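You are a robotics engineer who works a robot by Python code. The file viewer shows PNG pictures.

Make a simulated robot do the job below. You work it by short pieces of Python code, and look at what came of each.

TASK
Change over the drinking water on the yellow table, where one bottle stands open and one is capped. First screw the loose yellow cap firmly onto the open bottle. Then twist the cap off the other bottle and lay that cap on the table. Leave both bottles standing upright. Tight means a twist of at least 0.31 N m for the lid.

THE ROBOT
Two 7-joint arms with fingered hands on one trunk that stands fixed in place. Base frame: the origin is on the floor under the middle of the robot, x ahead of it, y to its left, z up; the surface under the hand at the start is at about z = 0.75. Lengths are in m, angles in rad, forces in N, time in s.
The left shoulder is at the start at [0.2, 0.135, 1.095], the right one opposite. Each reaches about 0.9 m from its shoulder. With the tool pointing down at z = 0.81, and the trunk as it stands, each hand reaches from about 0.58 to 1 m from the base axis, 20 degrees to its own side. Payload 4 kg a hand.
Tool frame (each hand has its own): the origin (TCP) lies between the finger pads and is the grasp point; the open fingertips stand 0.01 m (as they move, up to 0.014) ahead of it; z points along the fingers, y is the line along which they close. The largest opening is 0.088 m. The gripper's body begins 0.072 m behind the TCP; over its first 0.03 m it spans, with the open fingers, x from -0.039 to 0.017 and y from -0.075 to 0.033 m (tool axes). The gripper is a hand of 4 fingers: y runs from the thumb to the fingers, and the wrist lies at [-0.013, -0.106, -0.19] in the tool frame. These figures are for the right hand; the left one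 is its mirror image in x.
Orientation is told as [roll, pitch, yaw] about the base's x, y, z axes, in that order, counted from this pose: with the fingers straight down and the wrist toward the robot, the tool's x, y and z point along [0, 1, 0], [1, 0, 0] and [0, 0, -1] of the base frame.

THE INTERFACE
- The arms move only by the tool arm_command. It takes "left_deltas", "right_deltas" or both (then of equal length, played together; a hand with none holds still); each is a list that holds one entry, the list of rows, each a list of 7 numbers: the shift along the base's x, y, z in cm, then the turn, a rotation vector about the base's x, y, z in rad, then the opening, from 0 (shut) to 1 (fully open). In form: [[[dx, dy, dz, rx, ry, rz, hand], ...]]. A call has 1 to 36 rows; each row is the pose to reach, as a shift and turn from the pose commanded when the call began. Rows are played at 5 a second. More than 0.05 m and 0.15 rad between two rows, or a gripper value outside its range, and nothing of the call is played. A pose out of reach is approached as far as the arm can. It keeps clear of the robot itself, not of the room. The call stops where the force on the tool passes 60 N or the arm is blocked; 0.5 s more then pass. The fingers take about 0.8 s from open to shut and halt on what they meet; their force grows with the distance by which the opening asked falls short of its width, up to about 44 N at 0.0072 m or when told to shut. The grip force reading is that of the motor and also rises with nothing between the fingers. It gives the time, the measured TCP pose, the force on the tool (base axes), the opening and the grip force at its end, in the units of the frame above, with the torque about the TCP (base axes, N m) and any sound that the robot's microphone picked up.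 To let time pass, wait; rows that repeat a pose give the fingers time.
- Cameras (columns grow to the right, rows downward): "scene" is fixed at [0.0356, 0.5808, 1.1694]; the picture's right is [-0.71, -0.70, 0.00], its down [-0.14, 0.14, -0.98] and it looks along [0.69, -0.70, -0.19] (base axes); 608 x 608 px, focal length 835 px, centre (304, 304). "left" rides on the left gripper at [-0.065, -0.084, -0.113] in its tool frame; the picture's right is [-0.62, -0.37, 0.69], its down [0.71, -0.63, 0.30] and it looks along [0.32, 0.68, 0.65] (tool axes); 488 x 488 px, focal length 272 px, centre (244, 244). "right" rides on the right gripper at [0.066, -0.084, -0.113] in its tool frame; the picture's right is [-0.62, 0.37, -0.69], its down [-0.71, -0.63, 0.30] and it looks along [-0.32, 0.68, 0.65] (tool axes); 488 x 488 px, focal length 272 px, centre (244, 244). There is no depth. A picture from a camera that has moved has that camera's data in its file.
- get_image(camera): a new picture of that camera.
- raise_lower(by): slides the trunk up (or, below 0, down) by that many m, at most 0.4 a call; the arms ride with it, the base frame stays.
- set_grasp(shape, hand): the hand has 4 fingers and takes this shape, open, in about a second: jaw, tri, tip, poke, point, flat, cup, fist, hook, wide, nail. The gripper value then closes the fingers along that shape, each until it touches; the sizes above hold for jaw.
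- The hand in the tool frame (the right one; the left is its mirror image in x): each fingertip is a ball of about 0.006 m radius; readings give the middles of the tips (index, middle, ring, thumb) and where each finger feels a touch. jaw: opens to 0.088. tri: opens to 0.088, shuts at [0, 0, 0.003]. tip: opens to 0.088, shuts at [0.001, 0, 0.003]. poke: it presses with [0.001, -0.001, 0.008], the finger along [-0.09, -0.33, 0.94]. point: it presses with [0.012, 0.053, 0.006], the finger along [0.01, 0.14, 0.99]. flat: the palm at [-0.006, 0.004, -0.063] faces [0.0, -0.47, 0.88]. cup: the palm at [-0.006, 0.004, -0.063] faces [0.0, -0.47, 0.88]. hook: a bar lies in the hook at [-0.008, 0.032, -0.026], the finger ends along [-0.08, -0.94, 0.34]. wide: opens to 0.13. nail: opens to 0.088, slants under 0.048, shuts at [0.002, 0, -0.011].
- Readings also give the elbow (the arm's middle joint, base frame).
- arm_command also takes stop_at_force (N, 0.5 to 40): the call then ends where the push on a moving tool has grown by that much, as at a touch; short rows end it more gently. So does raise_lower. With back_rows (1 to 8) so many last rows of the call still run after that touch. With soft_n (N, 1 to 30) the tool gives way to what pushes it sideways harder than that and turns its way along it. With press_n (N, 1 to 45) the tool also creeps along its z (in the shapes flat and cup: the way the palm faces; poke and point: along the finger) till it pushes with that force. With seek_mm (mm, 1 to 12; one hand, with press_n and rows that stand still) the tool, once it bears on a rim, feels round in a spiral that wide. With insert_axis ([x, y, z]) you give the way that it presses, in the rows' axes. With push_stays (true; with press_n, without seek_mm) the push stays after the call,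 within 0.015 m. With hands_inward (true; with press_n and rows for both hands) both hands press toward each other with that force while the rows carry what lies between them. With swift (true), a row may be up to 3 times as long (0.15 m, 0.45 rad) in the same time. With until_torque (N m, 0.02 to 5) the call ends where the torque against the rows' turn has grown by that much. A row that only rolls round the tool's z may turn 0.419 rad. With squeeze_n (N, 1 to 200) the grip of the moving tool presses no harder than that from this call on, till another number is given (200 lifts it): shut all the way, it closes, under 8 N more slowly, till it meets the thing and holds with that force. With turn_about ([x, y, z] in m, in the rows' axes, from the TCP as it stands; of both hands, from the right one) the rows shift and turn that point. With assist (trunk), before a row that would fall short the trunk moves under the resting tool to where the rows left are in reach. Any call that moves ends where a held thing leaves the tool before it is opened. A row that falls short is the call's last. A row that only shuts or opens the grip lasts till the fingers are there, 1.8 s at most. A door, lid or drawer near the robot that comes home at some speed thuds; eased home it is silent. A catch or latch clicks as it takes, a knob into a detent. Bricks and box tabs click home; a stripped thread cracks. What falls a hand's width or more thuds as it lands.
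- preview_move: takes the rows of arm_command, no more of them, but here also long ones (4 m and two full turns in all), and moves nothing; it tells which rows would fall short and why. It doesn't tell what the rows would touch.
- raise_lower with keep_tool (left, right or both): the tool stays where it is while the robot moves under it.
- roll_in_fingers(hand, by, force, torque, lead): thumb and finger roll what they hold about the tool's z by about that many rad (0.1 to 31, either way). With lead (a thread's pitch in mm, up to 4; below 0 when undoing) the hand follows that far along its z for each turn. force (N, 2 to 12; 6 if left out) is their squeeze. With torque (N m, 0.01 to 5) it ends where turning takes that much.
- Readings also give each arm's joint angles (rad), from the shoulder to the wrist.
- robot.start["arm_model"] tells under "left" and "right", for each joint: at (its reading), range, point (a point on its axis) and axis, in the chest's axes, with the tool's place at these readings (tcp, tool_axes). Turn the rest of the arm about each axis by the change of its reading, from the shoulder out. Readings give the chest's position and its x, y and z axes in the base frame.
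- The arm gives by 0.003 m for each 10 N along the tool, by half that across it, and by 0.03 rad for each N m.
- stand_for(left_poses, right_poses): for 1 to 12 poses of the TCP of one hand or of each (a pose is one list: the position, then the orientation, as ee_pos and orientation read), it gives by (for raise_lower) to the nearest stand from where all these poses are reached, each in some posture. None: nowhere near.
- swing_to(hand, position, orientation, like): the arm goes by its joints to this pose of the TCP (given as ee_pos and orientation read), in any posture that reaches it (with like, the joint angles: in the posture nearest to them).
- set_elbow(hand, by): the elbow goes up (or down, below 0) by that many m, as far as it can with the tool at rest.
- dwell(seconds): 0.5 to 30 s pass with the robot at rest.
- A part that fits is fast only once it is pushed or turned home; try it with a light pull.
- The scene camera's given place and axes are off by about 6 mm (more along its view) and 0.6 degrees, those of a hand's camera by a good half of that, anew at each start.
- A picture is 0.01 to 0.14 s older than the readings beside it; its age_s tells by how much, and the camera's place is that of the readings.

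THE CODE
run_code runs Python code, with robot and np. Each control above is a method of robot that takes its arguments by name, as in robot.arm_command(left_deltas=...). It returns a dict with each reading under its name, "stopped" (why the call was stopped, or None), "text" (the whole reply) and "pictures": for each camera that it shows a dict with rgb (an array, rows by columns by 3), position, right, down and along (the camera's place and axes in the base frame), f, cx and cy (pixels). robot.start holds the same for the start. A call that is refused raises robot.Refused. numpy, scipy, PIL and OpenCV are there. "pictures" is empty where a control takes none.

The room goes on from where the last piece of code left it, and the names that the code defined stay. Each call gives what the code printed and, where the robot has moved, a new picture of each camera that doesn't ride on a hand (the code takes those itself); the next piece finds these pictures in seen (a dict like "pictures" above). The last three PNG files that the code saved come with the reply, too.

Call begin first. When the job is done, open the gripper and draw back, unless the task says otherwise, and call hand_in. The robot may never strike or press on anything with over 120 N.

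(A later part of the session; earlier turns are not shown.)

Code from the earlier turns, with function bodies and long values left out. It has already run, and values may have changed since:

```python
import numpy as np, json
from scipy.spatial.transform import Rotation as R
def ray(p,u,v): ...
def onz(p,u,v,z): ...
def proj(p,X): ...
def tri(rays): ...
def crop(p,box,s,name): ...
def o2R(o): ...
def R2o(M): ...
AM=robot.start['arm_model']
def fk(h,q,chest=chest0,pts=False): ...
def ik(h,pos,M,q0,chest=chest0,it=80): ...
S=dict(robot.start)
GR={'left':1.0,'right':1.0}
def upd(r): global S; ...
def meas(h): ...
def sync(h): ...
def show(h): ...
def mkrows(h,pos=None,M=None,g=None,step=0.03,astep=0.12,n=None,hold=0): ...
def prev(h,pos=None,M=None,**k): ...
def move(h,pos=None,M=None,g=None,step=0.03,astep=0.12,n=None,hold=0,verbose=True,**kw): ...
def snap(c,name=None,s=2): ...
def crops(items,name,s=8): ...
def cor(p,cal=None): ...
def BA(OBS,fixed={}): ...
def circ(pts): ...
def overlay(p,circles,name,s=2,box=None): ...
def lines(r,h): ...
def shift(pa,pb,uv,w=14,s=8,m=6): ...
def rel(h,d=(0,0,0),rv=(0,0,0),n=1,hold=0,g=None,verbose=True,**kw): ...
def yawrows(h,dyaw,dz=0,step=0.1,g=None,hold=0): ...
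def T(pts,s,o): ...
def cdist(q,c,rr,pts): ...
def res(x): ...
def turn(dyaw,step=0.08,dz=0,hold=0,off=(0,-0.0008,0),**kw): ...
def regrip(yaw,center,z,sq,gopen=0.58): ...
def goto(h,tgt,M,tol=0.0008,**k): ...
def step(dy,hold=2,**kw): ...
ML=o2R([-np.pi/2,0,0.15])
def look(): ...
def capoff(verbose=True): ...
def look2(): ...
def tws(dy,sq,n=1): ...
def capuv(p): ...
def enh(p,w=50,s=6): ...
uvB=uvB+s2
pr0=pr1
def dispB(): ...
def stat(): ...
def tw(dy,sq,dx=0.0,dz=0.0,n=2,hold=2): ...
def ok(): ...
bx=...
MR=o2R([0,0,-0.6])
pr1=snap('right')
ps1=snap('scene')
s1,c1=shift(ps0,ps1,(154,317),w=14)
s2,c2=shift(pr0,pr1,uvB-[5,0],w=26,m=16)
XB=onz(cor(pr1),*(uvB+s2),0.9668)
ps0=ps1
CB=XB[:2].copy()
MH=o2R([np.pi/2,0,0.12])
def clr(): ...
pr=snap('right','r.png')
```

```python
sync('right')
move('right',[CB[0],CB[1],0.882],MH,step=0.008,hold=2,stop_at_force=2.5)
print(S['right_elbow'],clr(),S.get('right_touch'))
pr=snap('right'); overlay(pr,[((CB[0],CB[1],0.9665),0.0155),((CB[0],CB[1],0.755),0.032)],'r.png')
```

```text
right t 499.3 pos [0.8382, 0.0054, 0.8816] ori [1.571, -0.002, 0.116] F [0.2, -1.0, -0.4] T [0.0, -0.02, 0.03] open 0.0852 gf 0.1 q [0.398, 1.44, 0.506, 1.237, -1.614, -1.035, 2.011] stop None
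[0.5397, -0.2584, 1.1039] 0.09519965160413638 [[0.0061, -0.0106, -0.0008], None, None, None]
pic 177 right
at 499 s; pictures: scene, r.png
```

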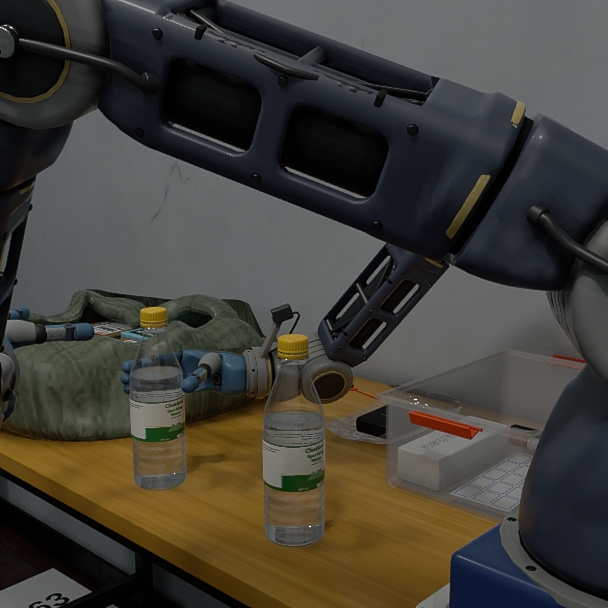

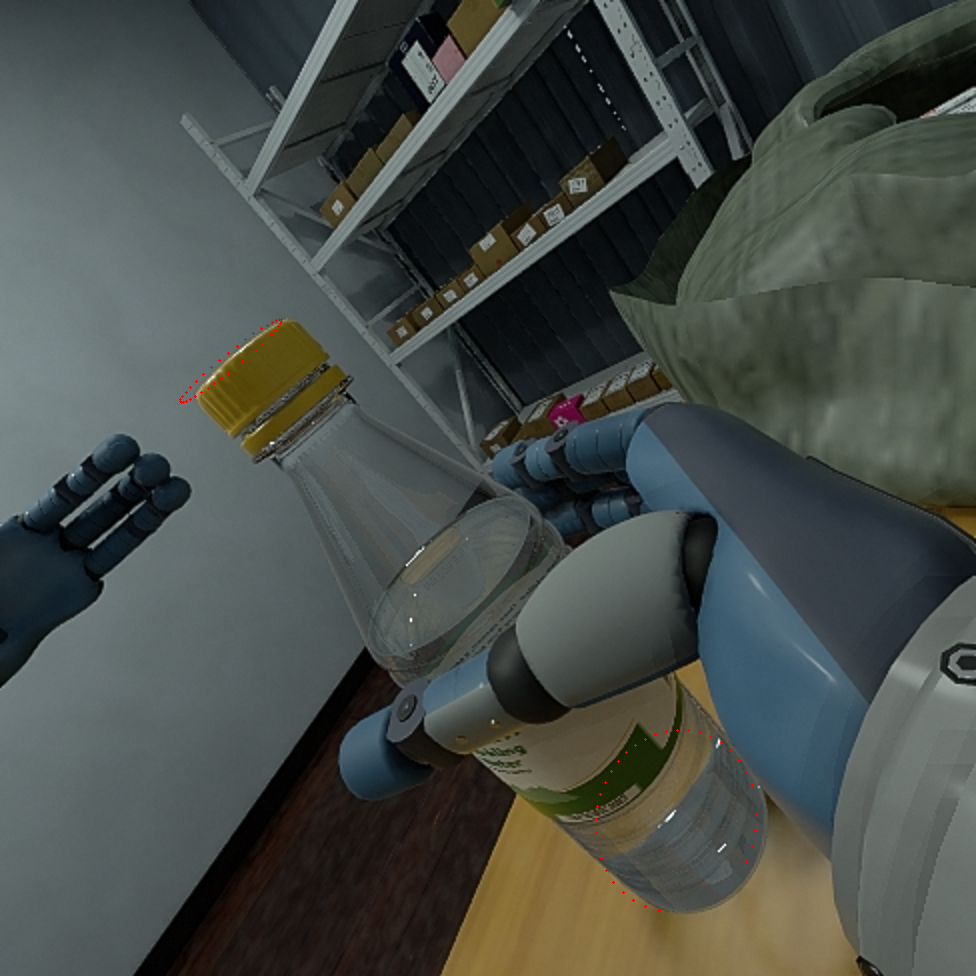

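```python
print(S['text'])
print(shift(ps0,seen['scene'],(153,316)))
r=upd(robot.dwell(seconds=0.5)); show('right')
pr=snap('right'); overlay(pr,[((CB[0],CB[1],0.9665),0.0155),((CB[0],CB[1],0.9535),0.0155),((CB[0],CB[1],0.755),0.032)],'r.png')
pl=snap('left'); overlay(pl,[((CB[0],CB[1],0.9665),0.0155),((CB[0],CB[1],0.755),0.032)],'l.png',s=4,box=(180,260,420,480))
```

```text
clock: 499.3
left_ee_pos: [0.7998, 0.1591, 0.9791]
left_orientation: [-1.569, -0.004, 0.148]
left_contact_force: [-0.9, 0.1, -0.4]
left_mean force: [-0.04, -0.49, 0.15]
left_torque: [0.01, 0.0, 0.0]
left_opening: 0.0854
left_grasp_force: 0.1
left_shape: jaw
left_fingertips: [[-0.0053, 0.0476, 0.0039], [0.0087, 0.0495, 0.0034], [0.0229, 0.051, 0.0], [-0.0001, -0.0507, 0.0011]]
left_joint angles: [0.62, 1.073, 0.311, 1.642, 1.766, 1.196, -1.213]
left_elbow: [0.479, 0.322, 1.2305]
right_ee_pos: [0.8382, 0.0054, 0.8816]
right_orientation: [1.571, -0.002, 0.116]
right_contact_force: [0.2, -1.0, -0.4]
right_mean force: [0.0, 0.02, 0.04]
right_torque: [0.0, -0.02, 0.03]
right_opening: 0.0852
right_grasp_force: 0.1
right_shape: jaw
right_fingertips: [[0.0053, 0.0487, 0.0016], [-0.0086, 0.0496, 0.0025], [-0.0227, 0.0505, -0.0004], [0.0002, -0.0508, 0.001]]
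right_joint angles: [0.398, 1.44, 0.506, 1.237, -1.614, -1.035, 2.011]
right_elbow: [0.5397, -0.2584, 1.1039]
right joints allow a turn about the tool's z of: [0.698, -0.873]
trunk travel left (down, up): [-0.544, 0.226]
chest position: [0.2023, 0.0012, 1.0878]
chest axes: [[1.0, 0.0, -0.0019], [0.0, 1.0, -0.0001], [0.0019, 0.0001, 1.0]]
(array([0.25, 0.  ]), 0.9869093298912048)
right t 499.8 pos [0.8382, 0.0053, 0.8816] ori [1.571, 0.0, 0.116] F [0.0, -0.6, -0.5] T [-0.01, -0.01, -0.02] open 0.0852 gf 0.1 q [0.4, 1.44, 0.506, 1.237, -1.616, -1.035, 2.011] stop None
pic 178 right
pic 179 left
at 500 s; pictures: scene, r.png, l.png
```

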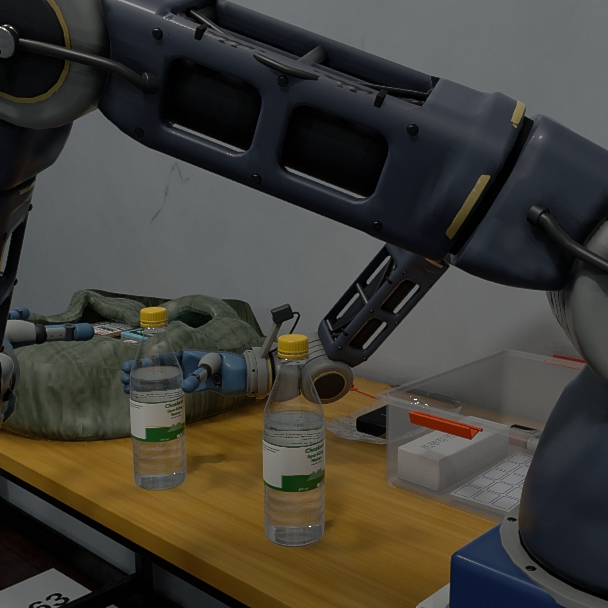

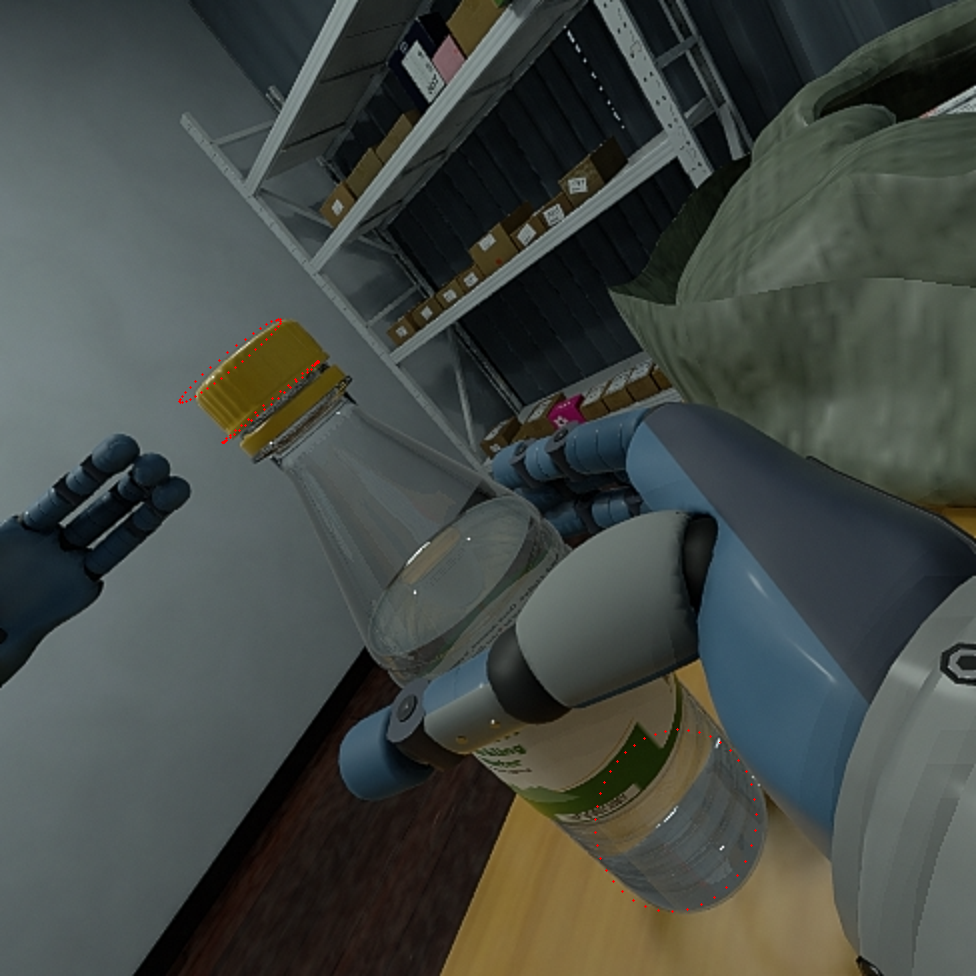

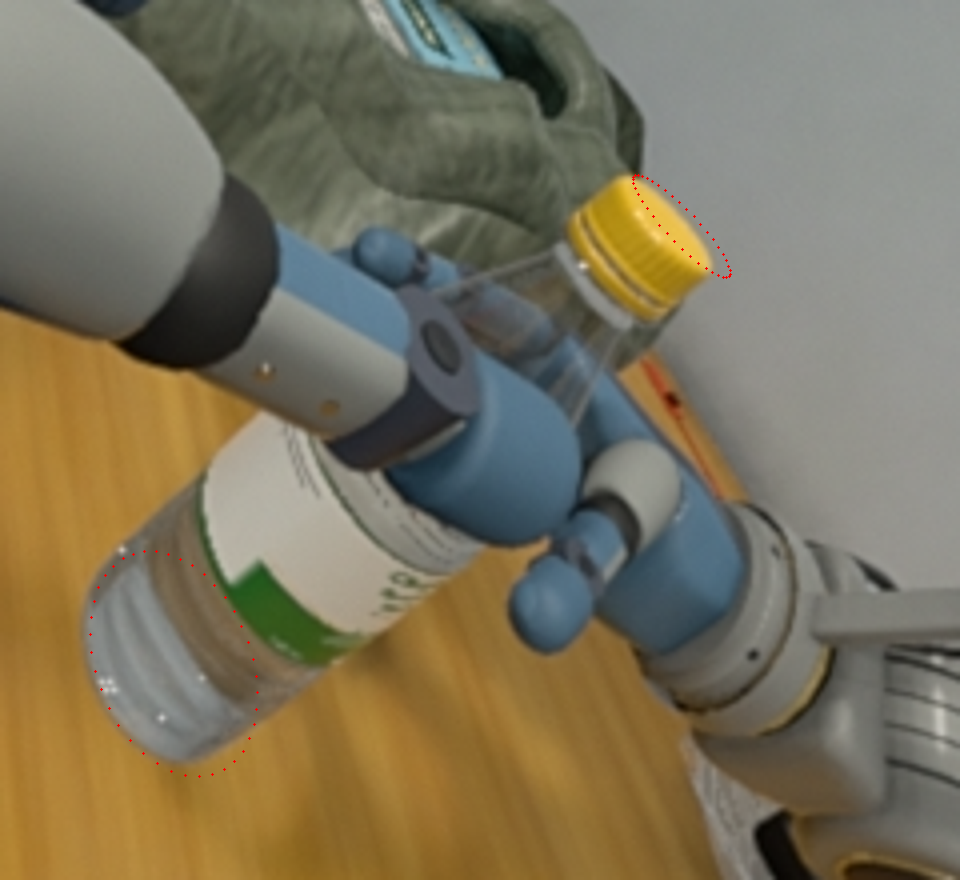

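```python
def st(h):
    print(h,'pos',S[h+'_ee_pos'],'yaw',S[h+'_orientation'],'F',S[h+'_contact_force'],'mF',S.get(h+'_mean force'),'T',S[h+'_torque'],'op',S[h+'_opening'],'gf',S[h+'_grasp_force'],'\n   tips',S[h+'_fingertips'],'\n   ',[l for l in S['text'].split('\n') if l.startswith(h+'_touch') or 'sound' in l.lower() or 'heard' in l.lower()],S['stopped'])
rel('right',(0,0.002,0),hold=2,g=0.85,verbose=False,squeeze_n=3.0); st('right')
rel('right',hold=3,g=0.0,verbose=False,squeeze_n=3.0); st('right')
ps=snap('scene'); print(shift(ps0,ps,(153,316)))
```

```text
right pos [0.8376, 0.0081, 0.8826] yaw [1.571, 0.0, 0.116] F [-0.4, -0.1, -0.7] mF [0.17, 0.11, 0.0] T [-0.01, 0.01, 0.02] op 0.0733 gf 0.1 
   tips [[0.0053, 0.044, 0.0044], [-0.0086, 0.0429, 0.0032], [-0.0236, 0.0441, 0.0], [0.0006, -0.0436, 0.0019]] 
    [] None
right pos [0.8375, 0.0081, 0.8827] yaw [1.571, -0.002, 0.116] F [-0.2, 0.1, 0.6] mF [0.07, 0.29, 0.02] T [0.0, -0.03, 0.01] op 0.0596 gf 2.9 
   tips [[0.0052, 0.0333, 0.0027], [-0.0104, 0.0347, 0.0024], [-0.023, 0.0349, 0.0008], [-0.0007, -0.0369, 0.0029]] 
    ['right_touch: [[0.0041, 0.0285, 0.0024], [-0.0098, 0.0299, 0.0028], [-0.0235, 0.0306, -0.0011], [-0.0006, -0.033, -0.0006]]'] None
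pic 180 scene
(array([0.25, 0.  ]), 0.9866589307785034)
at 502 s; pictures: scene
```

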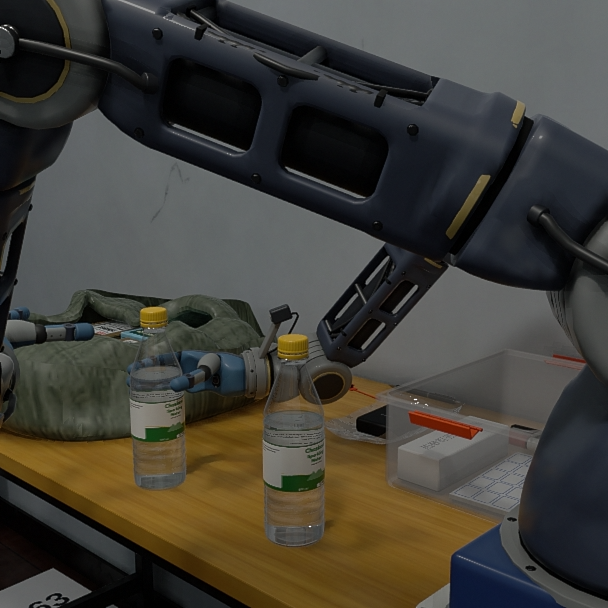

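```python
rel('right',hold=3,g=0.0,verbose=False,squeeze_n=14.0); st('right')
rel('right',(0,0,-0.0015),hold=3,g=0.0,verbose=False,squeeze_n=14.0); st('right')
rel('right',hold=4,g=0.0,verbose=False,squeeze_n=26.0); st('right')
ps=snap('scene'); print(shift(ps0,ps,(153,316)))
```

```text
right pos [0.8376, 0.0081, 0.8826] yaw [1.571, -0.002, 0.116] F [0.8, 0.3, 0.0] mF [-0.49, 0.6, 0.13] T [0.02, -0.03, -0.04] op 0.0538 gf 14.0 
   tips [[0.005, 0.0316, 0.0032], [-0.0097, 0.0341, 0.0031], [-0.0229, 0.0339, -0.0004], [0.0005, -0.0351, 0.003]] 
    ['right_touch: [[0.0041, 0.0295, 0.0021], [-0.0091, 0.0302, 0.0019], [-0.0234, 0.0294, -0.0012], [0.0, -0.0322, -0.0018]]'] None
right pos [0.8372, 0.0081, 0.8824] yaw [1.571, -0.004, 0.116] F [-1.2, -0.3, 0.2] mF [-0.15, 0.22, 0.6] T [0.03, -0.1, -0.03] op 0.0538 gf 14.0 
   tips [[0.0062, 0.0317, 0.0024], [-0.0097, 0.0341, 0.0031], [-0.0229, 0.0339, -0.0004], [0.0005, -0.0351, 0.003]] 
    ['right_touch: [[0.0037, 0.0288, 0.0017], [-0.01, 0.0306, 0.0019], [-0.0229, 0.0304, -0.0006], [0.0001, -0.0316, -0.0009]]'] None
right pos [0.8373, 0.0081, 0.8826] yaw [1.572, -0.005, 0.115] F [-0.7, 0.7, 1.3] mF [0.05, 0.39, 0.61] T [0.03, -0.12, 0.01] op 0.0483 gf 26.3 
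   tips [[0.0061, 0.0306, 0.004], [-0.0087, 0.0335, 0.0031], [-0.0229, 0.0339, -0.0004], [0.0004, -0.0332, 0.0027]] 
    ['right_touch: [[0.0047, 0.0292, 0.0021], [-0.0088, 0.0301, 0.002], [-0.0228, 0.03, -0.0005], [0.0001, -0.0298, -0.0009]]'] None
pic 181 scene
(array([ 0.375, -0.375]), 0.9842172861099243)
at 505 s; pictures: scene
```

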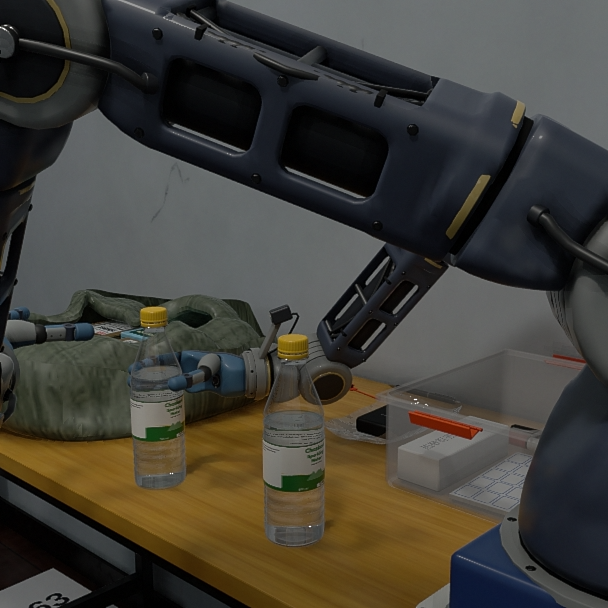

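```python
rel('right',(0,0,-0.002),hold=3,g=0.0,verbose=False,squeeze_n=26.0); st('right')
rel('right',hold=4,g=0.0,verbose=False,squeeze_n=38.0); st('right')
for i in range(4):
    if S['right_mean force'][2]>9: break
    rel('right',(0,0,-0.0015),hold=3,g=0.0,verbose=False,squeeze_n=38.0); st('right')
ps=snap('scene'); print(shift(ps0,ps,(153,316)))
```

```text
right pos [0.8386, 0.0083, 0.88] yaw [1.572, -0.006, 0.114] F [0.5, -0.6, 4.2] mF [0.1, -0.42, 4.16] T [-0.01, -0.15, 0.01] op 0.0483 gf 26.1 
   tips [[0.0061, 0.0306, 0.004], [-0.0087, 0.0335, 0.0031], [-0.0229, 0.0339, -0.0004], [0.0016, -0.0335, 0.0027]] 
    ['right_touch: [[0.0056, 0.0286, 0.0015], [-0.0091, 0.0287, 0.002], [-0.0235, 0.0306, -0.0009], [0.0013, -0.031, -0.0009]]'] None
right pos [0.8378, 0.0097, 0.8812] yaw [1.573, -0.01, 0.117] F [0.2, 0.0, 6.0] mF [0.11, 0.1, 5.17] T [-0.02, -0.2, 0.01] op 0.0428 gf 38.1 
   tips [[0.004, 0.0307, 0.0023], [-0.0105, 0.0333, 0.0032], [-0.0231, 0.033, 0.0008], [0.0013, -0.0329, 0.0027]] 
    ['right_touch: [[0.0039, 0.0293, 0.0016], [-0.0101, 0.0299, 0.002], [-0.0227, 0.0302, -0.0014], [0.0008, -0.0288, -0.0013]]'] None
right pos [0.8378, 0.0094, 0.8808] yaw [1.572, -0.013, 0.115] F [0.7, 0.8, 8.2] mF [-0.05, 0.01, 8.71] T [0.03, -0.24, -0.02] op 0.0428 gf 38.1 
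   tips [[0.004, 0.0307, 0.0023], [-0.0105, 0.0325, 0.0028], [-0.0231, 0.033, 0.0008], [0.0013, -0.0329, 0.0027]] 
    ['right_touch: [[0.0043, 0.029, 0.0022], [-0.009, 0.0287, 0.0021], [-0.0229, 0.0303, -0.0012], [0.0005, -0.0301, -0.0012]]'] None
right pos [0.839, 0.0089, 0.8815] yaw [1.575, -0.013, 0.115] F [-0.8, -1.5, 12.2] mF [-1.02, -0.14, 11.09] T [0.02, -0.21, -0.02] op 0.0427 gf 38.2 
   tips [[0.0053, 0.0309, 0.0033], [-0.0089, 0.0314, 0.0034], [-0.0212, 0.0319, -0.0003], [0.0013, -0.0329, 0.0027]] 
    ['right_touch: [[0.0039, 0.0279, 0.0019], [-0.0089, 0.029, 0.002], [-0.0214, 0.0299, -0.001], [0.0015, -0.0292, -0.0013]]'] None
pic 182 scene
(array([-1.375, -0.625]), 0.9820986986160278)
at 509 s; pictures: scene
```

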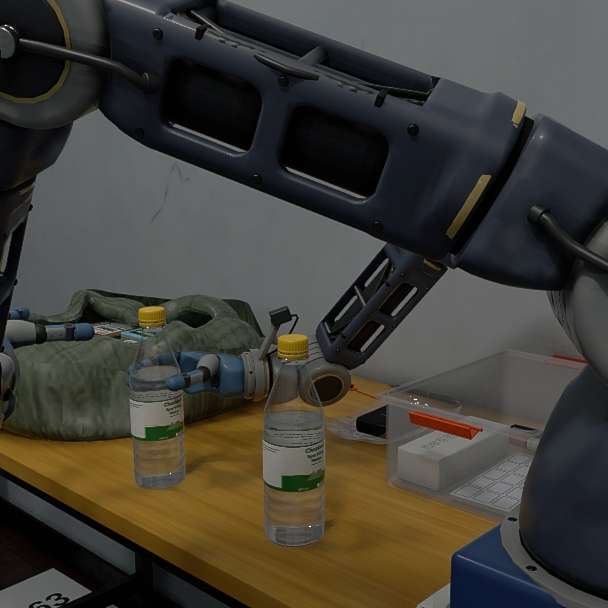

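```python
sync('left')
chest=np.array(S['chest position'])
print(AM['left']['range'])
for yaw in [-1.6,-1.3,-1.0,-0.7,-0.4,0,0.4,0.8]:
    M=o2R([0,0,yaw])
    best=None
    q,e=ik('left',np.array([0.838,0.008,0.962]),M,S['left_joint angles'],chest,it=200)
    P=fk('left',q,chest,True)[2]
    print(yaw,q.round(2),round(e,4),'elbow',P[3].round(2),'wrist',P[5].round(2))
prev('left',[0.80,0.16,1.09],ML)
prev('left',[0.80,0.16,1.09],o2R([0,0,-0.6]))
```

```text
[[-2.16421, 2.16421], [-1.46608, 2.05949], [-2.56563, 2.56563], [0.03491, 2.56563], [-2.86234, 2.86234], [-2.00713, 2.00713], [-3.00197, 3.00197]]
-1.6 [-0.03  1.11  0.01  0.79  0.66  1.31 -1.76] 0.0002 elbow [0.54 0.13 1.22] wrist [0.85 0.11 1.15]
-1.3 [-0.05  0.97 -0.02  1.06  0.76  1.03 -1.64] 0.0001 elbow [0.52 0.12 1.26] wrist [0.82 0.11 1.15]
-1.0 [-0.1   0.88 -0.07  1.25  0.85  0.79 -1.49] 0.0001 elbow [0.5  0.11 1.29] wrist [0.79 0.1  1.15]
-0.7 [-0.18  0.82 -0.15  1.39  0.93  0.57 -1.3 ] 0.0 elbow [0.48 0.09 1.31] wrist [0.77 0.09 1.15]
-0.4 [-0.32  0.79 -0.29  1.48  0.97  0.41 -1.03] 0.0001 elbow [0.47 0.06 1.32] wrist [0.75 0.06 1.15]
0 [-0.69  0.9  -0.79  1.51  1.1   0.44 -0.59] 0.0 elbow [ 0.45 -0.04  1.29] wrist [0.73 0.02 1.15]
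0.4 [-0.1   0.81  0.3   1.44  2.03 -0.67 -1.66] 0.0002 elbow [0.48 0.1  1.31] wrist [ 0.74 -0.02  1.15]
0.8 [-0.33  0.87  0.02  1.27  2.33 -0.88 -1.51] 0.0001 elbow [0.48 0.04 1.29] wrist [ 0.76 -0.06  1.15]
every row is in reach
left fingertips at the last pose, as now bent (base frame): [[0.847, 0.165, 1.095], [0.849, 0.165, 1.081], [0.85, 0.168, 1.067], [0.749, 0.152, 1.091]]
every row is in reach
left fingertips at the last pose, as now bent (base frame): [[0.836, 0.129, 1.088], [0.846, 0.14, 1.088], [0.854, 0.151, 1.091], [0.757, 0.189, 1.089]]
at 509 s; pictures: scene
```

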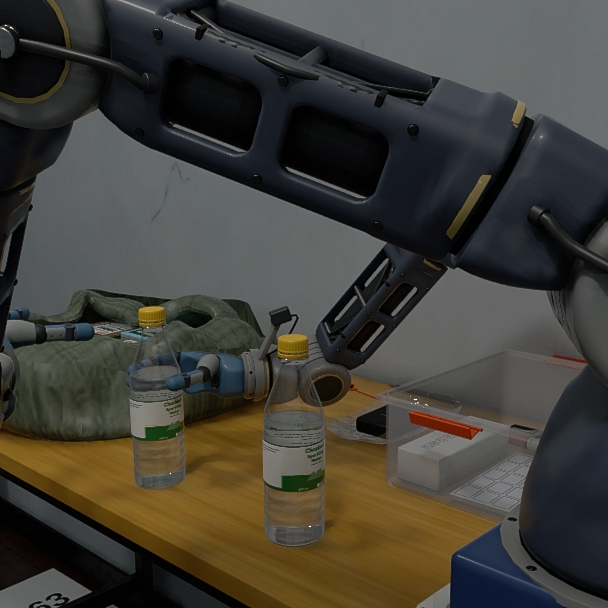

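```python
sync('left')
move('left',[0.80,0.17,1.06],ML,step=0.02)
M0=meas('left')[1]; M1=o2R([0,0,-0.8]); rv=R.from_matrix(M1@M0.T).as_rotvec()
for k in (1,2,3):
    Mk=R.from_rotvec(rv*k/3).as_matrix()@M0
    move('left',[0.80,0.17-0.01*k,1.06],Mk,astep=0.08)
    print('elbow',S['left_elbow'],'chest',S['chest position'],'RF',S['right_contact_force'],S['right_ee_pos'])
    if S['stopped']: break
```

```text
left t 510.8 pos [0.7993, 0.1703, 1.0601] ori [-1.574, 0.004, 0.147] F [0.8, 0.5, 0.0] T [-0.01, 0.02, -0.02] open 0.0854 gf 0.1 q [0.648, 0.901, 0.325, 1.674, 1.742, 1.173, -1.054] stop None
left t 512.8 pos [0.7981, 0.1602, 1.0606] ori [-1.062, -0.173, -0.147] F [-0.5, 0.2, 0.8] T [0.03, 0.02, 0.01] open 0.0854 gf 0.1 q [0.531, 0.822, 0.206, 1.492, 1.381, 1.122, -1.133] stop None
elbow [0.4543, 0.2736, 1.3078] chest [0.2019, 0.0012, 1.0879] RF [-2.3, -0.2, 10.4] [0.8386, 0.0089, 0.881]
left t 514.9 pos [0.8005, 0.1503, 1.0598] ori [-0.511, -0.175, -0.498] F [0.8, -0.2, -1.0] T [-0.01, -0.01, -0.02] open 0.0854 gf 0.0 q [0.358, 0.724, 0.075, 1.396, 1.07, 1.035, -1.267] stop None
elbow [0.45, 0.2254, 1.336] chest [0.2019, 0.0011, 1.0881] RF [-1.1, 0.1, 9.8] [0.8386, 0.0089, 0.881]
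left t 516.8 pos [0.7999, 0.1404, 1.0613] ori [0.003, -0.004, -0.796] F [1.0, -0.2, -0.5] T [-0.01, -0.03, -0.02] open 0.0854 gf 0.0 q [0.157, 0.613, -0.016, 1.428, 0.742, 0.84, -1.401] stop None
elbow [0.4351, 0.1728, 1.3625] chest [0.2019, 0.001, 1.0881] RF [-1.9, 0.2, 10.1] [0.8386, 0.0088, 0.881]
at 517 s; pictures: scene
```

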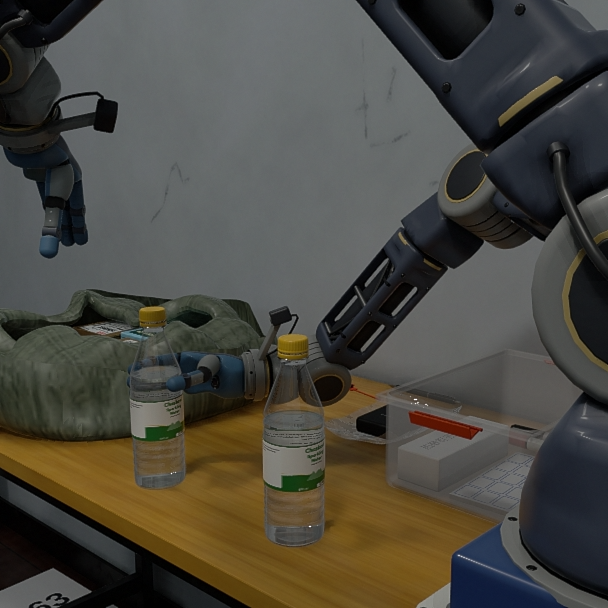

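```python
MD=o2R([0,0,-1.0])
sync('left'); move('left',[0.84,0.008,1.04],MD,step=0.02)
goto('left',[0.84,0.008,0.995],MD,step=0.01,stop_at_force=3)
print('elbow',S['left_elbow'],'RF',S['right_contact_force'])
C0=np.array([0.839,0.008])
pl=snap('left'); overlay(pl,[((C0[0],C0[1],0.9665),0.0155),((C0[0],C0[1],0.9535),0.0155)],'l.png')
pr=snap('right'); overlay(pr,[((C0[0],C0[1],0.9665),0.0155),((C0[0],C0[1],0.9535),0.0155)],'r.png',s=4,box=(0,60,260,300))
```

```text
left t 518.8 pos [0.8377, 0.0087, 1.0403] ori [-0.003, 0.0, -1.004] F [-0.6, 0.1, -0.1] T [-0.02, 0.03, 0.01] open 0.0854 gf 0.1 q [-0.03, 0.784, 0.037, 1.176, 0.649, 0.887, -1.297] stop None
left t 523.9 pos [0.84, 0.009, 0.996] ori [0.005, 0.002, -1.003] F [-0.3, 0.8, 0.0] T [0.0, 0.0, -0.02] open 0.0854 gf 0.1 q [-0.033, 0.834, 0.037, 1.223, 0.698, 0.803, -1.377] stop None
elbow [0.49, 0.1209, 1.3061] RF [-1.5, -0.1, 10.4]
pic 183 left
pic 184 right
at 524 s; pictures: scene, l.png, r.png
```

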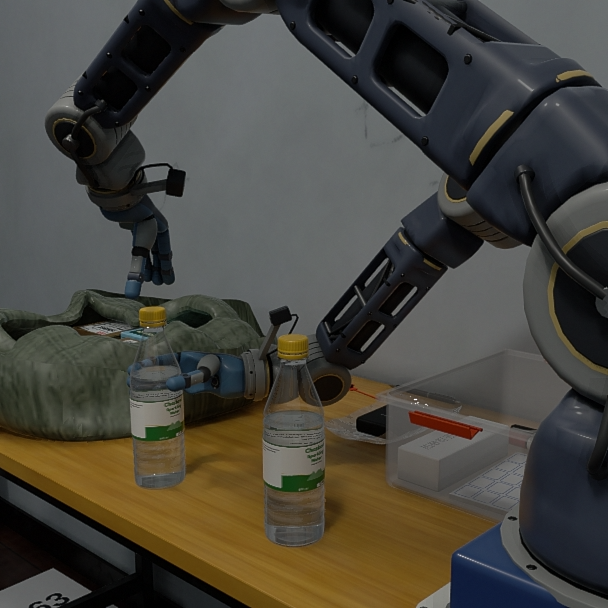

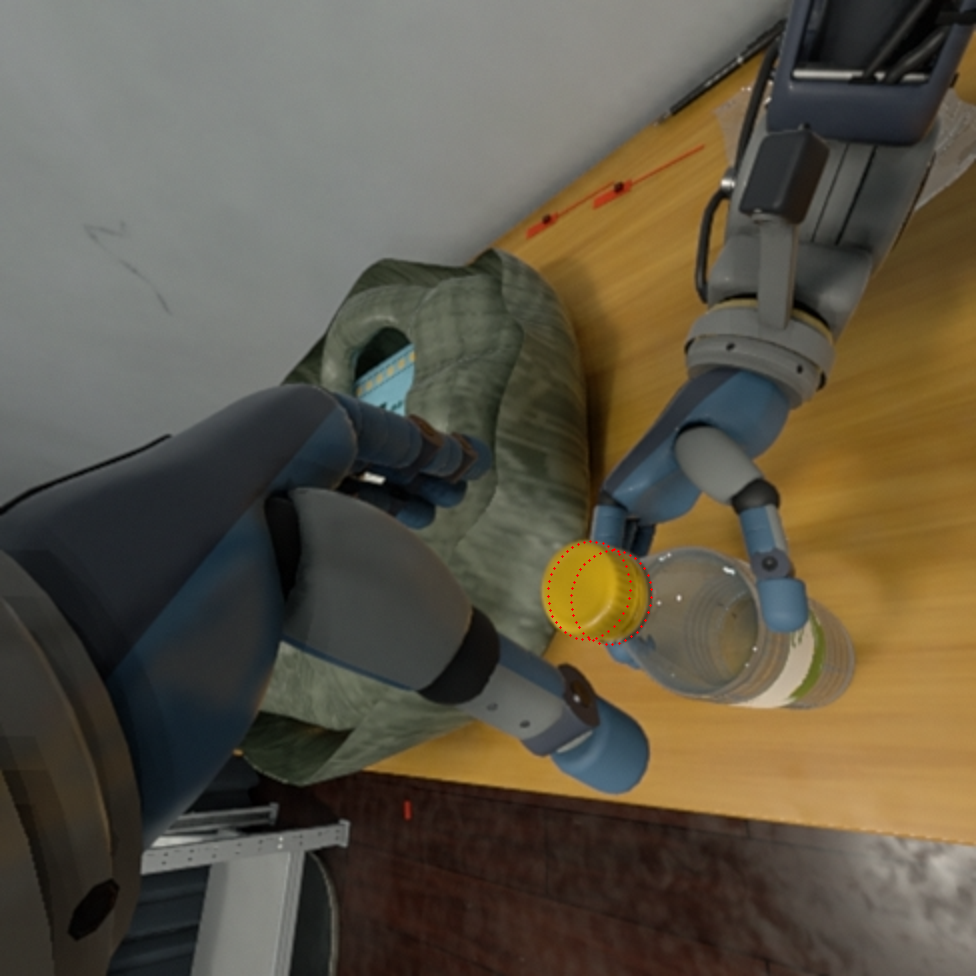

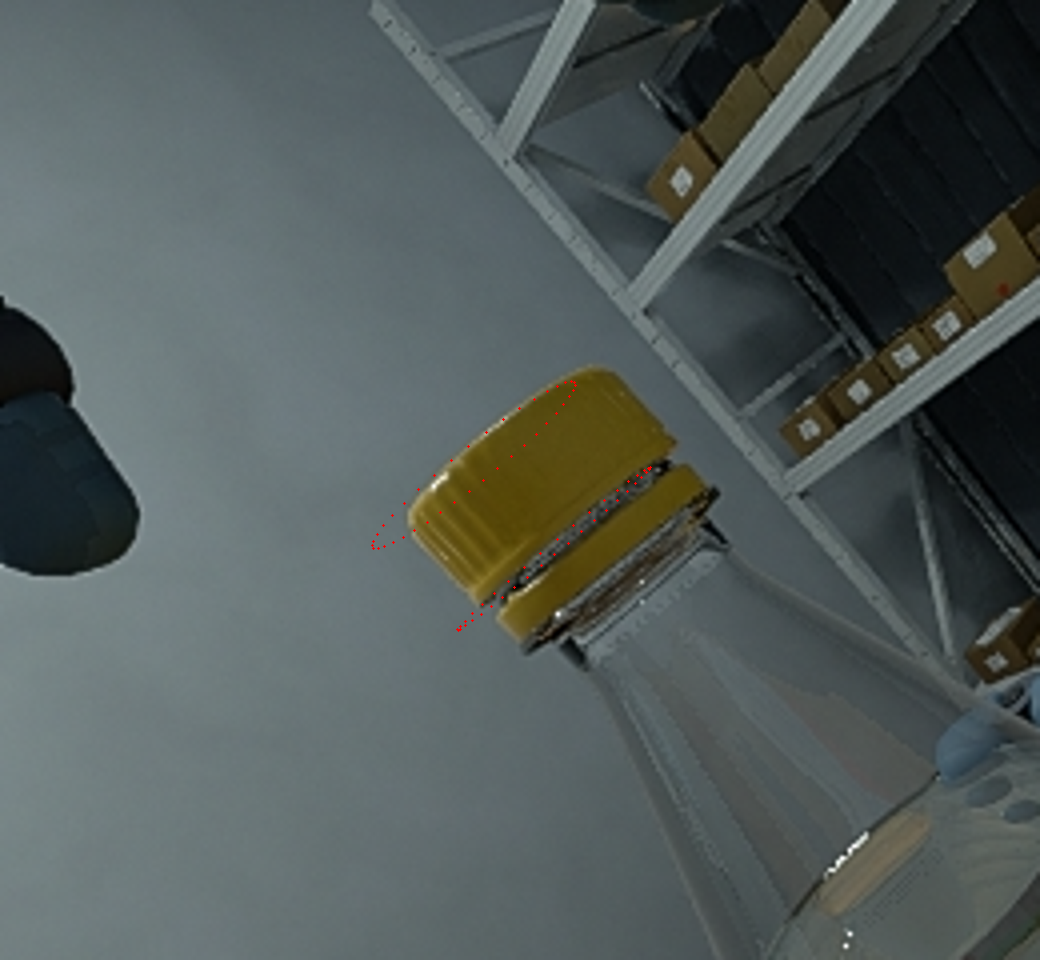

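```python
prR0=pr
CB=np.array([0.8403,0.008])
def tcpfor(cx,yaw,z,cy=0.0):
    M=o2R([0,0,yaw]); p=np.r_[CB,z]-M[:,0]*cx-M[:,1]*cy; return p,M
p,M=tcpfor(0.005,-1.0,0.985); sync('left'); move('left',p,M,g=0.66,hold=2)
p,M=tcpfor(0.005,-1.0,0.9625); goto('left',p,M,step=0.006,stop_at_force=2.5)
st('left')
rel('left',hold=5,g=0.0,verbose=False,squeeze_n=4.0); st('left'); st('right')
pr=snap('right'); crops([(prR0,(140,190),60),(pr,(140,190),60)],'r.png',s=6)
pl=snap('left','l.png')
```

```text
left t 524.9 pos [0.8359, 0.0054, 0.9845] ori [-0.005, 0.001, -0.994] F [-0.7, 0.2, 1.2] T [0.04, -0.01, -0.01] open 0.0644 gf 16.4 q [-0.031, 0.84, 0.047, 1.251, 0.71, 0.773, -1.388] stop None
left t 529.1 pos [0.8366, 0.0042, 0.9622] ori [0.001, -0.004, -0.999] F [-0.8, -0.1, -0.5] T [-0.02, 0.02, 0.0] open 0.0575 gf 0.1 q [-0.016, 0.869, 0.075, 1.272, 0.724, 0.728, -1.435] stop None
left pos [0.8366, 0.0042, 0.9622] yaw [0.001, -0.004, -0.999] F [-0.8, -0.1, -0.5] mF [0.15, 0.4, -0.4] T [-0.02, 0.02, 0.0] op 0.0575 gf 0.1 
   tips [[-0.006, 0.0349, 0.0041], [0.0092, 0.0346, 0.0027], [0.0232, 0.0357, -0.0003], [-0.0004, -0.0363, 0.0025]] 
    [] None
left pos [0.8364, 0.0038, 0.9622] yaw [-0.003, 0.005, -1.0] F [0.4, -1.6, -0.5] mF [0.27, -0.58, 0.07] T [0.03, 0.03, 0.03] op 0.0253 gf 3.2 
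   tips [[-0.005, 0.0178, 0.0034], [0.0087, 0.0188, 0.0031], [0.0234, 0.0126, 0.0004], [-0.0003, -0.0207, 0.0029]] 
    ['left_touch: [[-0.0028, 0.0133, 0.0027], [0.0072, 0.0147, 0.0033], -, [0.0018, -0.0162, 0.0016]]'] None
right pos [0.8379, 0.0093, 0.8811] yaw [1.576, -0.011, 0.117] F [-2.7, 1.0, 11.1] mF [-1.71, 0.33, 11.3] T [-0.01, -0.12, 0.0] op 0.0427 gf 37.8 
   tips [[0.0052, 0.0293, 0.0025], [-0.0089, 0.0321, 0.0025], [-0.0235, 0.0328, 0.0004], [0.0003, -0.0324, 0.002]] 
    ['right_touch: [[0.0041, 0.0285, 0.0027], [-0.009, 0.0292, 0.0029], [-0.0222, 0.0304, -0.0014], [-0.0002, -0.0307, -0.0022]]'] None
pic 185 right
crop origin 80 130 scale 6
crop origin 80 130 scale 6
pic 186 left
at 532 s; pictures: scene, r.png, l.png
```

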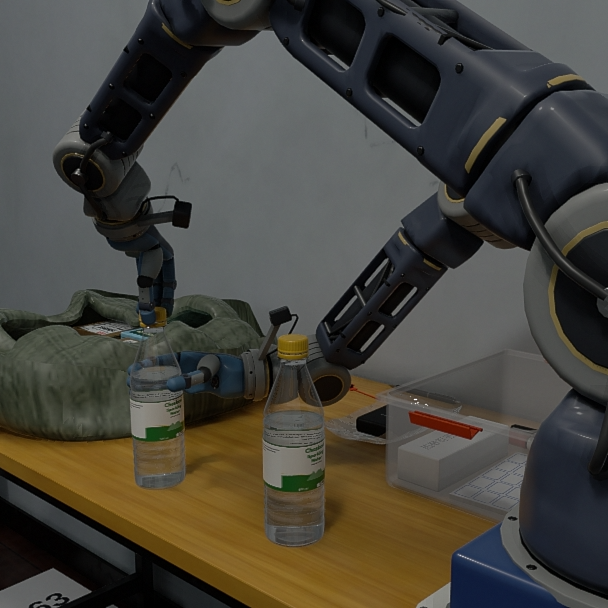

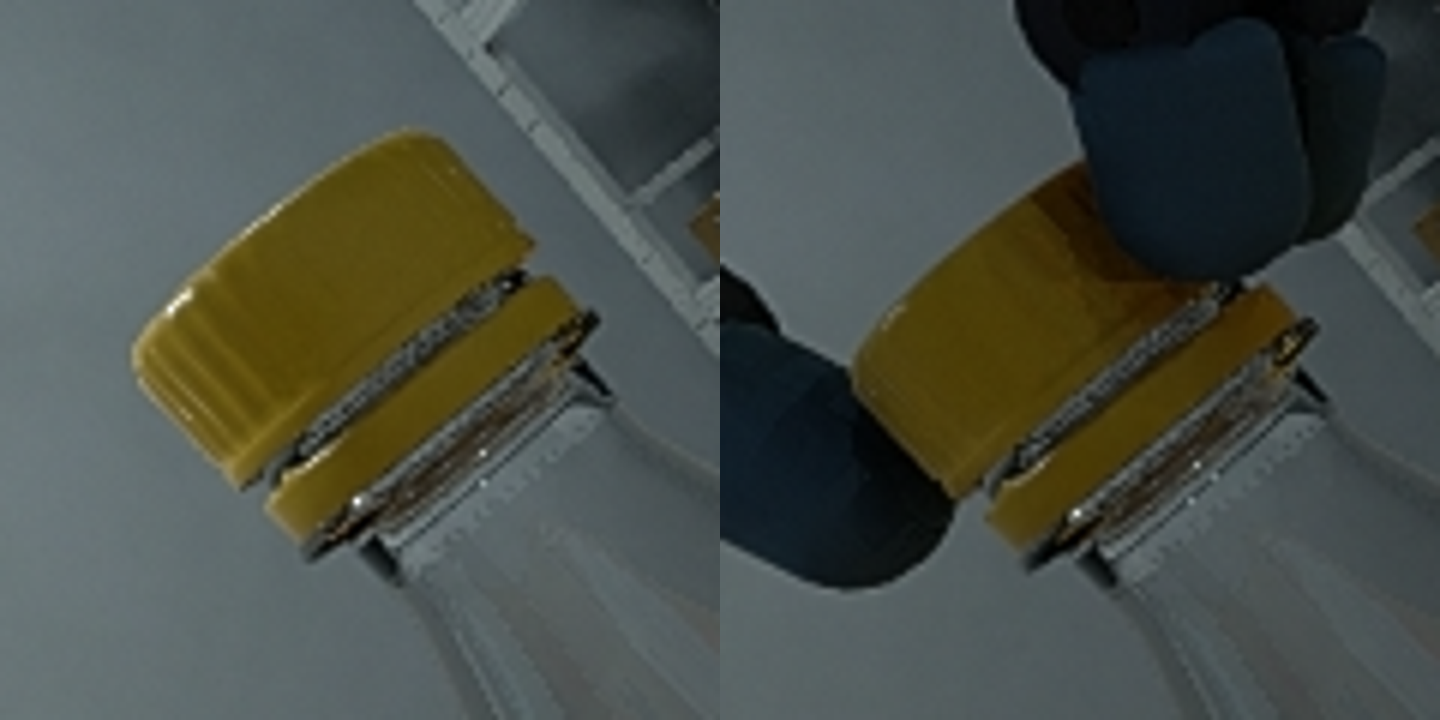

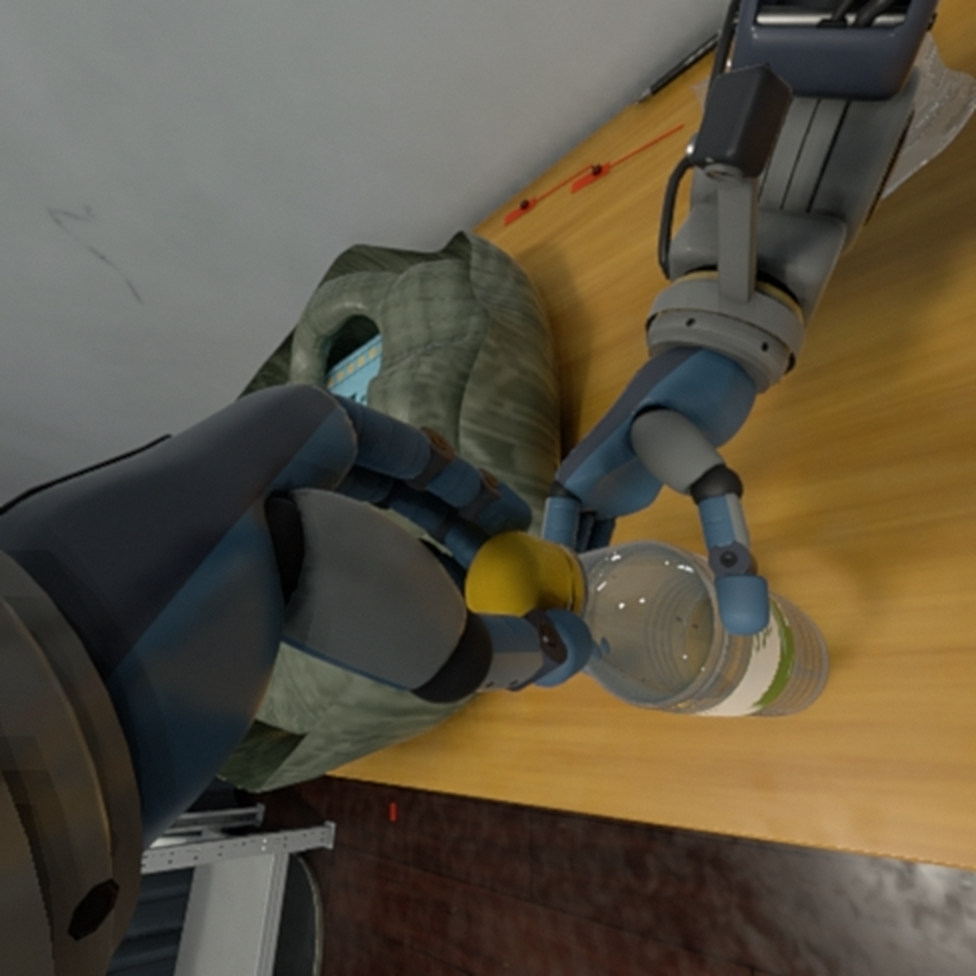

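```python
def statL():
    tp=np.array(S['left_fingertips'])*1000
    tch=[l for l in S['text'].split('\n') if l.startswith('left_touch')]
    print('yaw %.3f'%S['left_orientation'][2],'pos',S['left_ee_pos'],'F',S['left_mean force'],'T',S['left_torque'],'| RTz',S['right_torque'][2],'RF',S['right_contact_force'],'op',S['left_opening'],'gf',S['left_grasp_force'])
    print('     tips',tp.round(1).tolist(),'touch',[('-' if t is None else (np.array(t)*1000).round(1).tolist()) for t in S['left_touch']] if tch else None,S['stopped'],[l for l in S['text'].split('\n') if 'sound' in l.lower() or 'heard' in l.lower()])
def twL(dy,sq,dx=0.0,dz=0.0,dyy=0.0,n=2,hold=2,cx=0.003):
    pt,Mt=meas('left'); d=(Mt[:,0]*dx+Mt[:,1]*dyy)*[1,1,0]+[0,0,dz]
    rows=[list(map(float,np.r_[d*100*k/n,0,0,dy*k/n,0.0])) for k in range(1,n+1)]; rows+=[rows[-1]]*hold
    upd(robot.arm_command(left_deltas=[rows],squeeze_n=float(sq),turn_about=[float(v) for v in Mt[:,0]*cx])); GR['left']=0.0; sync('left'); statL()
    return -(S['left_torque'][2]-S['right_torque'][2])/2
def okL():
    F=np.array(S['left_mean force']); return np.linalg.norm(F[:2])<6 and S['left_opening']>0.006 and not S['stopped'] and -0.012<S['left_fingertips'][3][0]<0.012
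twL(0,14); twL(0,24,hold=3)
for i in range(2):
    T=twL(0.05,24)
    if not okL(): break
```

```text
yaw -1.000 pos [0.8363, 0.0037, 0.9622] F [-0.3, -0.71, 0.14] T [-0.03, 0.02, -0.04] | RTz 0.04 RF [-0.4, 0.6, 11.2] op 0.0234 gf 9.6
     tips [[-4.8, 16.7, 2.6], [10.0, 17.6, 4.0], [23.7, 11.1, 1.3], [-1.1, -19.3, 2.1]] touch [[-3.6, 14.0, 2.8], [9.2, 14.5, 4.1], '-', [0.5, -15.1, 1.3]] None []
yaw -1.000 pos [0.8362, 0.0037, 0.9622] F [-0.97, -1.11, 0.08] T [0.01, -0.02, 0.02] | RTz 0.03 RF [0.9, 1.2, 12.0] op 0.0209 gf 17.0
     tips [[-5.2, 16.1, 4.3], [8.6, 18.2, 2.3], [24.7, 9.1, -1.0], [0.3, -18.5, 2.8]] touch [[-2.7, 14.4, 4.4], [7.8, 14.8, 3.2], '-', [0.7, -14.8, 2.1]] None []
yaw -0.957 pos [0.8365, 0.0037, 0.9622] F [-1.87, -1.58, 0.3] T [-0.01, -0.05, -0.06] | RTz 0.05 RF [2.4, 1.5, 10.9] op 0.0201 gf 24.0
     tips [[-4.6, 16.4, 3.5], [9.6, 17.8, 4.3], [24.3, 9.7, 1.5], [-0.1, -18.3, 2.5]] touch [[-2.5, 13.1, 2.3], [9.4, 14.4, 3.9], '-', [0.8, -14.8, 2.4]] None []
yaw -0.905 pos [0.836, 0.0037, 0.963] F [-2.59, -1.43, 0.96] T [-0.04, 0.04, -0.1] | RTz 0.08 RF [2.8, 2.5, 10.7] op 0.0192 gf 23.9
     tips [[-4.6, 15.1, 3.3], [9.6, 17.8, 4.3], [24.3, 9.7, 1.5], [1.8, -18.8, 1.2]] touch [[-2.7, 12.7, 3.4], [9.1, 14.9, 4.2], [18.9, 7.9, -0.7], [1.0, -14.9, 2.2]] None []
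at 536 s; pictures: scene
```

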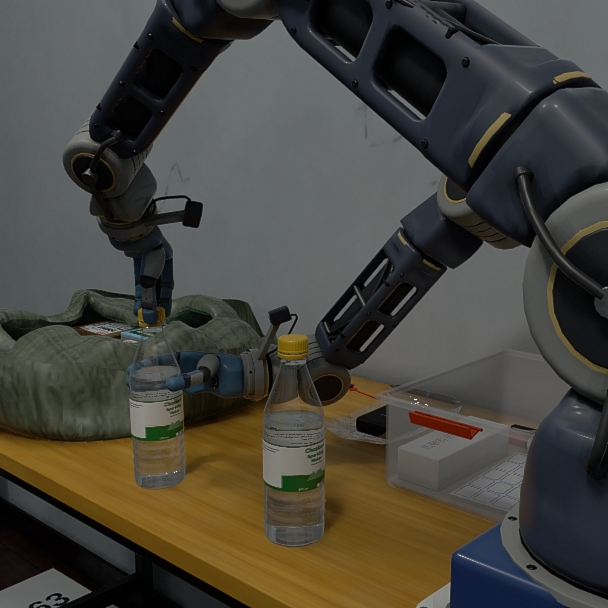

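```python
twL(0,34,hold=3)
for i in range(4):
    T=twL(0.05,34)
    if not okL() or T>0.33: break
```

```text
yaw -0.905 pos [0.8361, 0.0039, 0.963] F [-2.47, -1.3, 0.83] T [-0.03, 0.01, -0.11] | RTz 0.11 RF [1.7, 1.5, 11.7] op 0.0174 gf 33.9
     tips [[-7.4, 14.4, 2.7], [9.6, 17.8, 4.3], [24.3, 9.7, 1.5], [0.0, -17.7, 1.8]] touch [[-4.9, 12.4, 3.0], [9.6, 15.4, 4.0], '-', [1.3, -14.8, 1.7]] None []
yaw -0.857 pos [0.8363, 0.0035, 0.963] F [-3.34, -1.32, 0.0] T [-0.01, 0.0, -0.2] | RTz 0.15 RF [2.9, 1.2, 8.5] op 0.017 gf 34.1
     tips [[-7.4, 14.4, 2.7], [10.3, 18.4, 4.0], [24.3, 9.7, 1.5], [0.5, -16.7, 1.9]] touch [[-4.8, 11.9, 2.3], [8.9, 15.5, 4.2], [18.8, 7.4, -0.3], [0.8, -15.0, 2.4]] None []
yaw -0.808 pos [0.8373, -0.0007, 0.963] F [1.99, -6.1, -1.18] T [0.0, 0.0, -0.05] | RTz 0.02 RF [-5.8, 1.9, 4.7] op 0.002 gf 33.8
     tips [[-3.8, 1.0, 1.5], [10.8, 1.2, -0.2], [23.0, 1.5, -1.0], [-11.6, 8.6, -4.9]] touch ['-', [9.8, -2.8, 1.0], '-', '-'] stopped in row 4 (left hand): the held thing left the tool; the commanded pose is now the measured one []
at 540 s; pictures: scene
```

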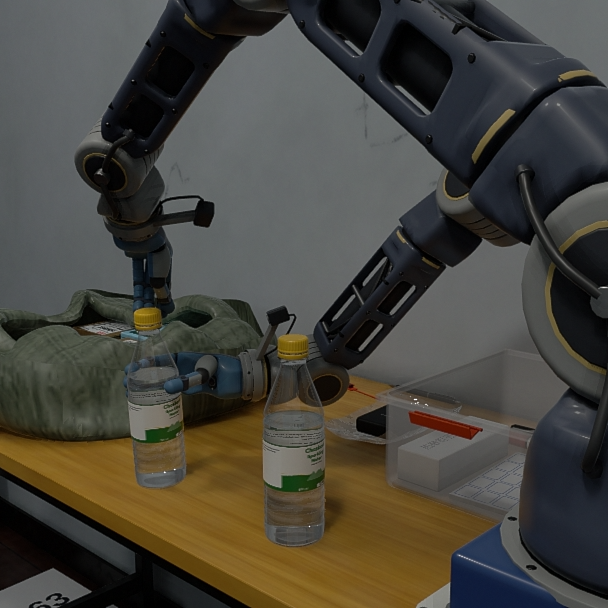

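```python
pr=snap('right'); pl=snap('left','l.png'); crops([(prR0,(140,190),70),(pr,(140,190),70)],'r.png',s=5)
F=np.array(S['left_mean force']); d=np.r_[F[:2]/np.linalg.norm(F[:2]),0]
rel('left',d*0.014,n=4,hold=2,g=0.0,verbose=False,squeeze_n=8.0); statL()
rel('left',(0,0,0.03),n=4,hold=1,g=0.0,verbose=False); statL()
st('right')
ps=snap('scene'); print(shift(ps0,ps,(153,316),m=10))
```

```text
pic 187 right
pic 188 left
crop origin 70 120 scale 5
crop origin 70 120 scale 5
yaw -0.808 pos [0.843, -0.0122, 0.9622] F [0.02, 0.24, 0.4] T [-0.01, 0.01, 0.04] | RTz 0.03 RF [0.4, -0.2, 3.0] op 0.0 gf 8.3
     tips [[-4.7, -1.0, 2.8], [9.9, 1.5, 1.1], [23.2, 2.9, -0.1], [-12.2, 3.9, -1.8]] touch None None []
yaw -0.808 pos [0.842, -0.0119, 0.9942] F [0.02, 0.24, 0.4] T [-0.03, 0.03, -0.02] | RTz -0.06 RF [1.0, -0.8, 3.6] op 0.0 gf 8.0
     tips [[-2.8, 0.4, 1.7], [9.9, 1.5, 1.1], [23.2, 2.9, -0.1], [-12.2, 3.9, -1.8]] touch None None []
right pos [0.8362, 0.013, 0.8806] yaw [1.576, -0.013, 0.123] F [1.0, -0.8, 3.6] mF [-0.26, -0.99, 3.02] T [0.0, -0.16, -0.06] op 0.0417 gf 38.4 
   tips [[0.0047, 0.0297, 0.0037], [-0.0093, 0.032, 0.0033], [-0.023, 0.0336, 0.0001], [-0.0003, -0.0323, 0.0015]] 
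    ['right_touch: [[0.0045, 0.0282, 0.002], [-0.0093, 0.0288, 0.0035], [-0.0229, 0.0298, -0.0018], [0.0, -0.0298, -0.0025]]'] None
pic 189 scene
(array([-4.   ,  0.375]), 0.9748924970626831)
at 542 s; pictures: scene, l.png, r.png
```

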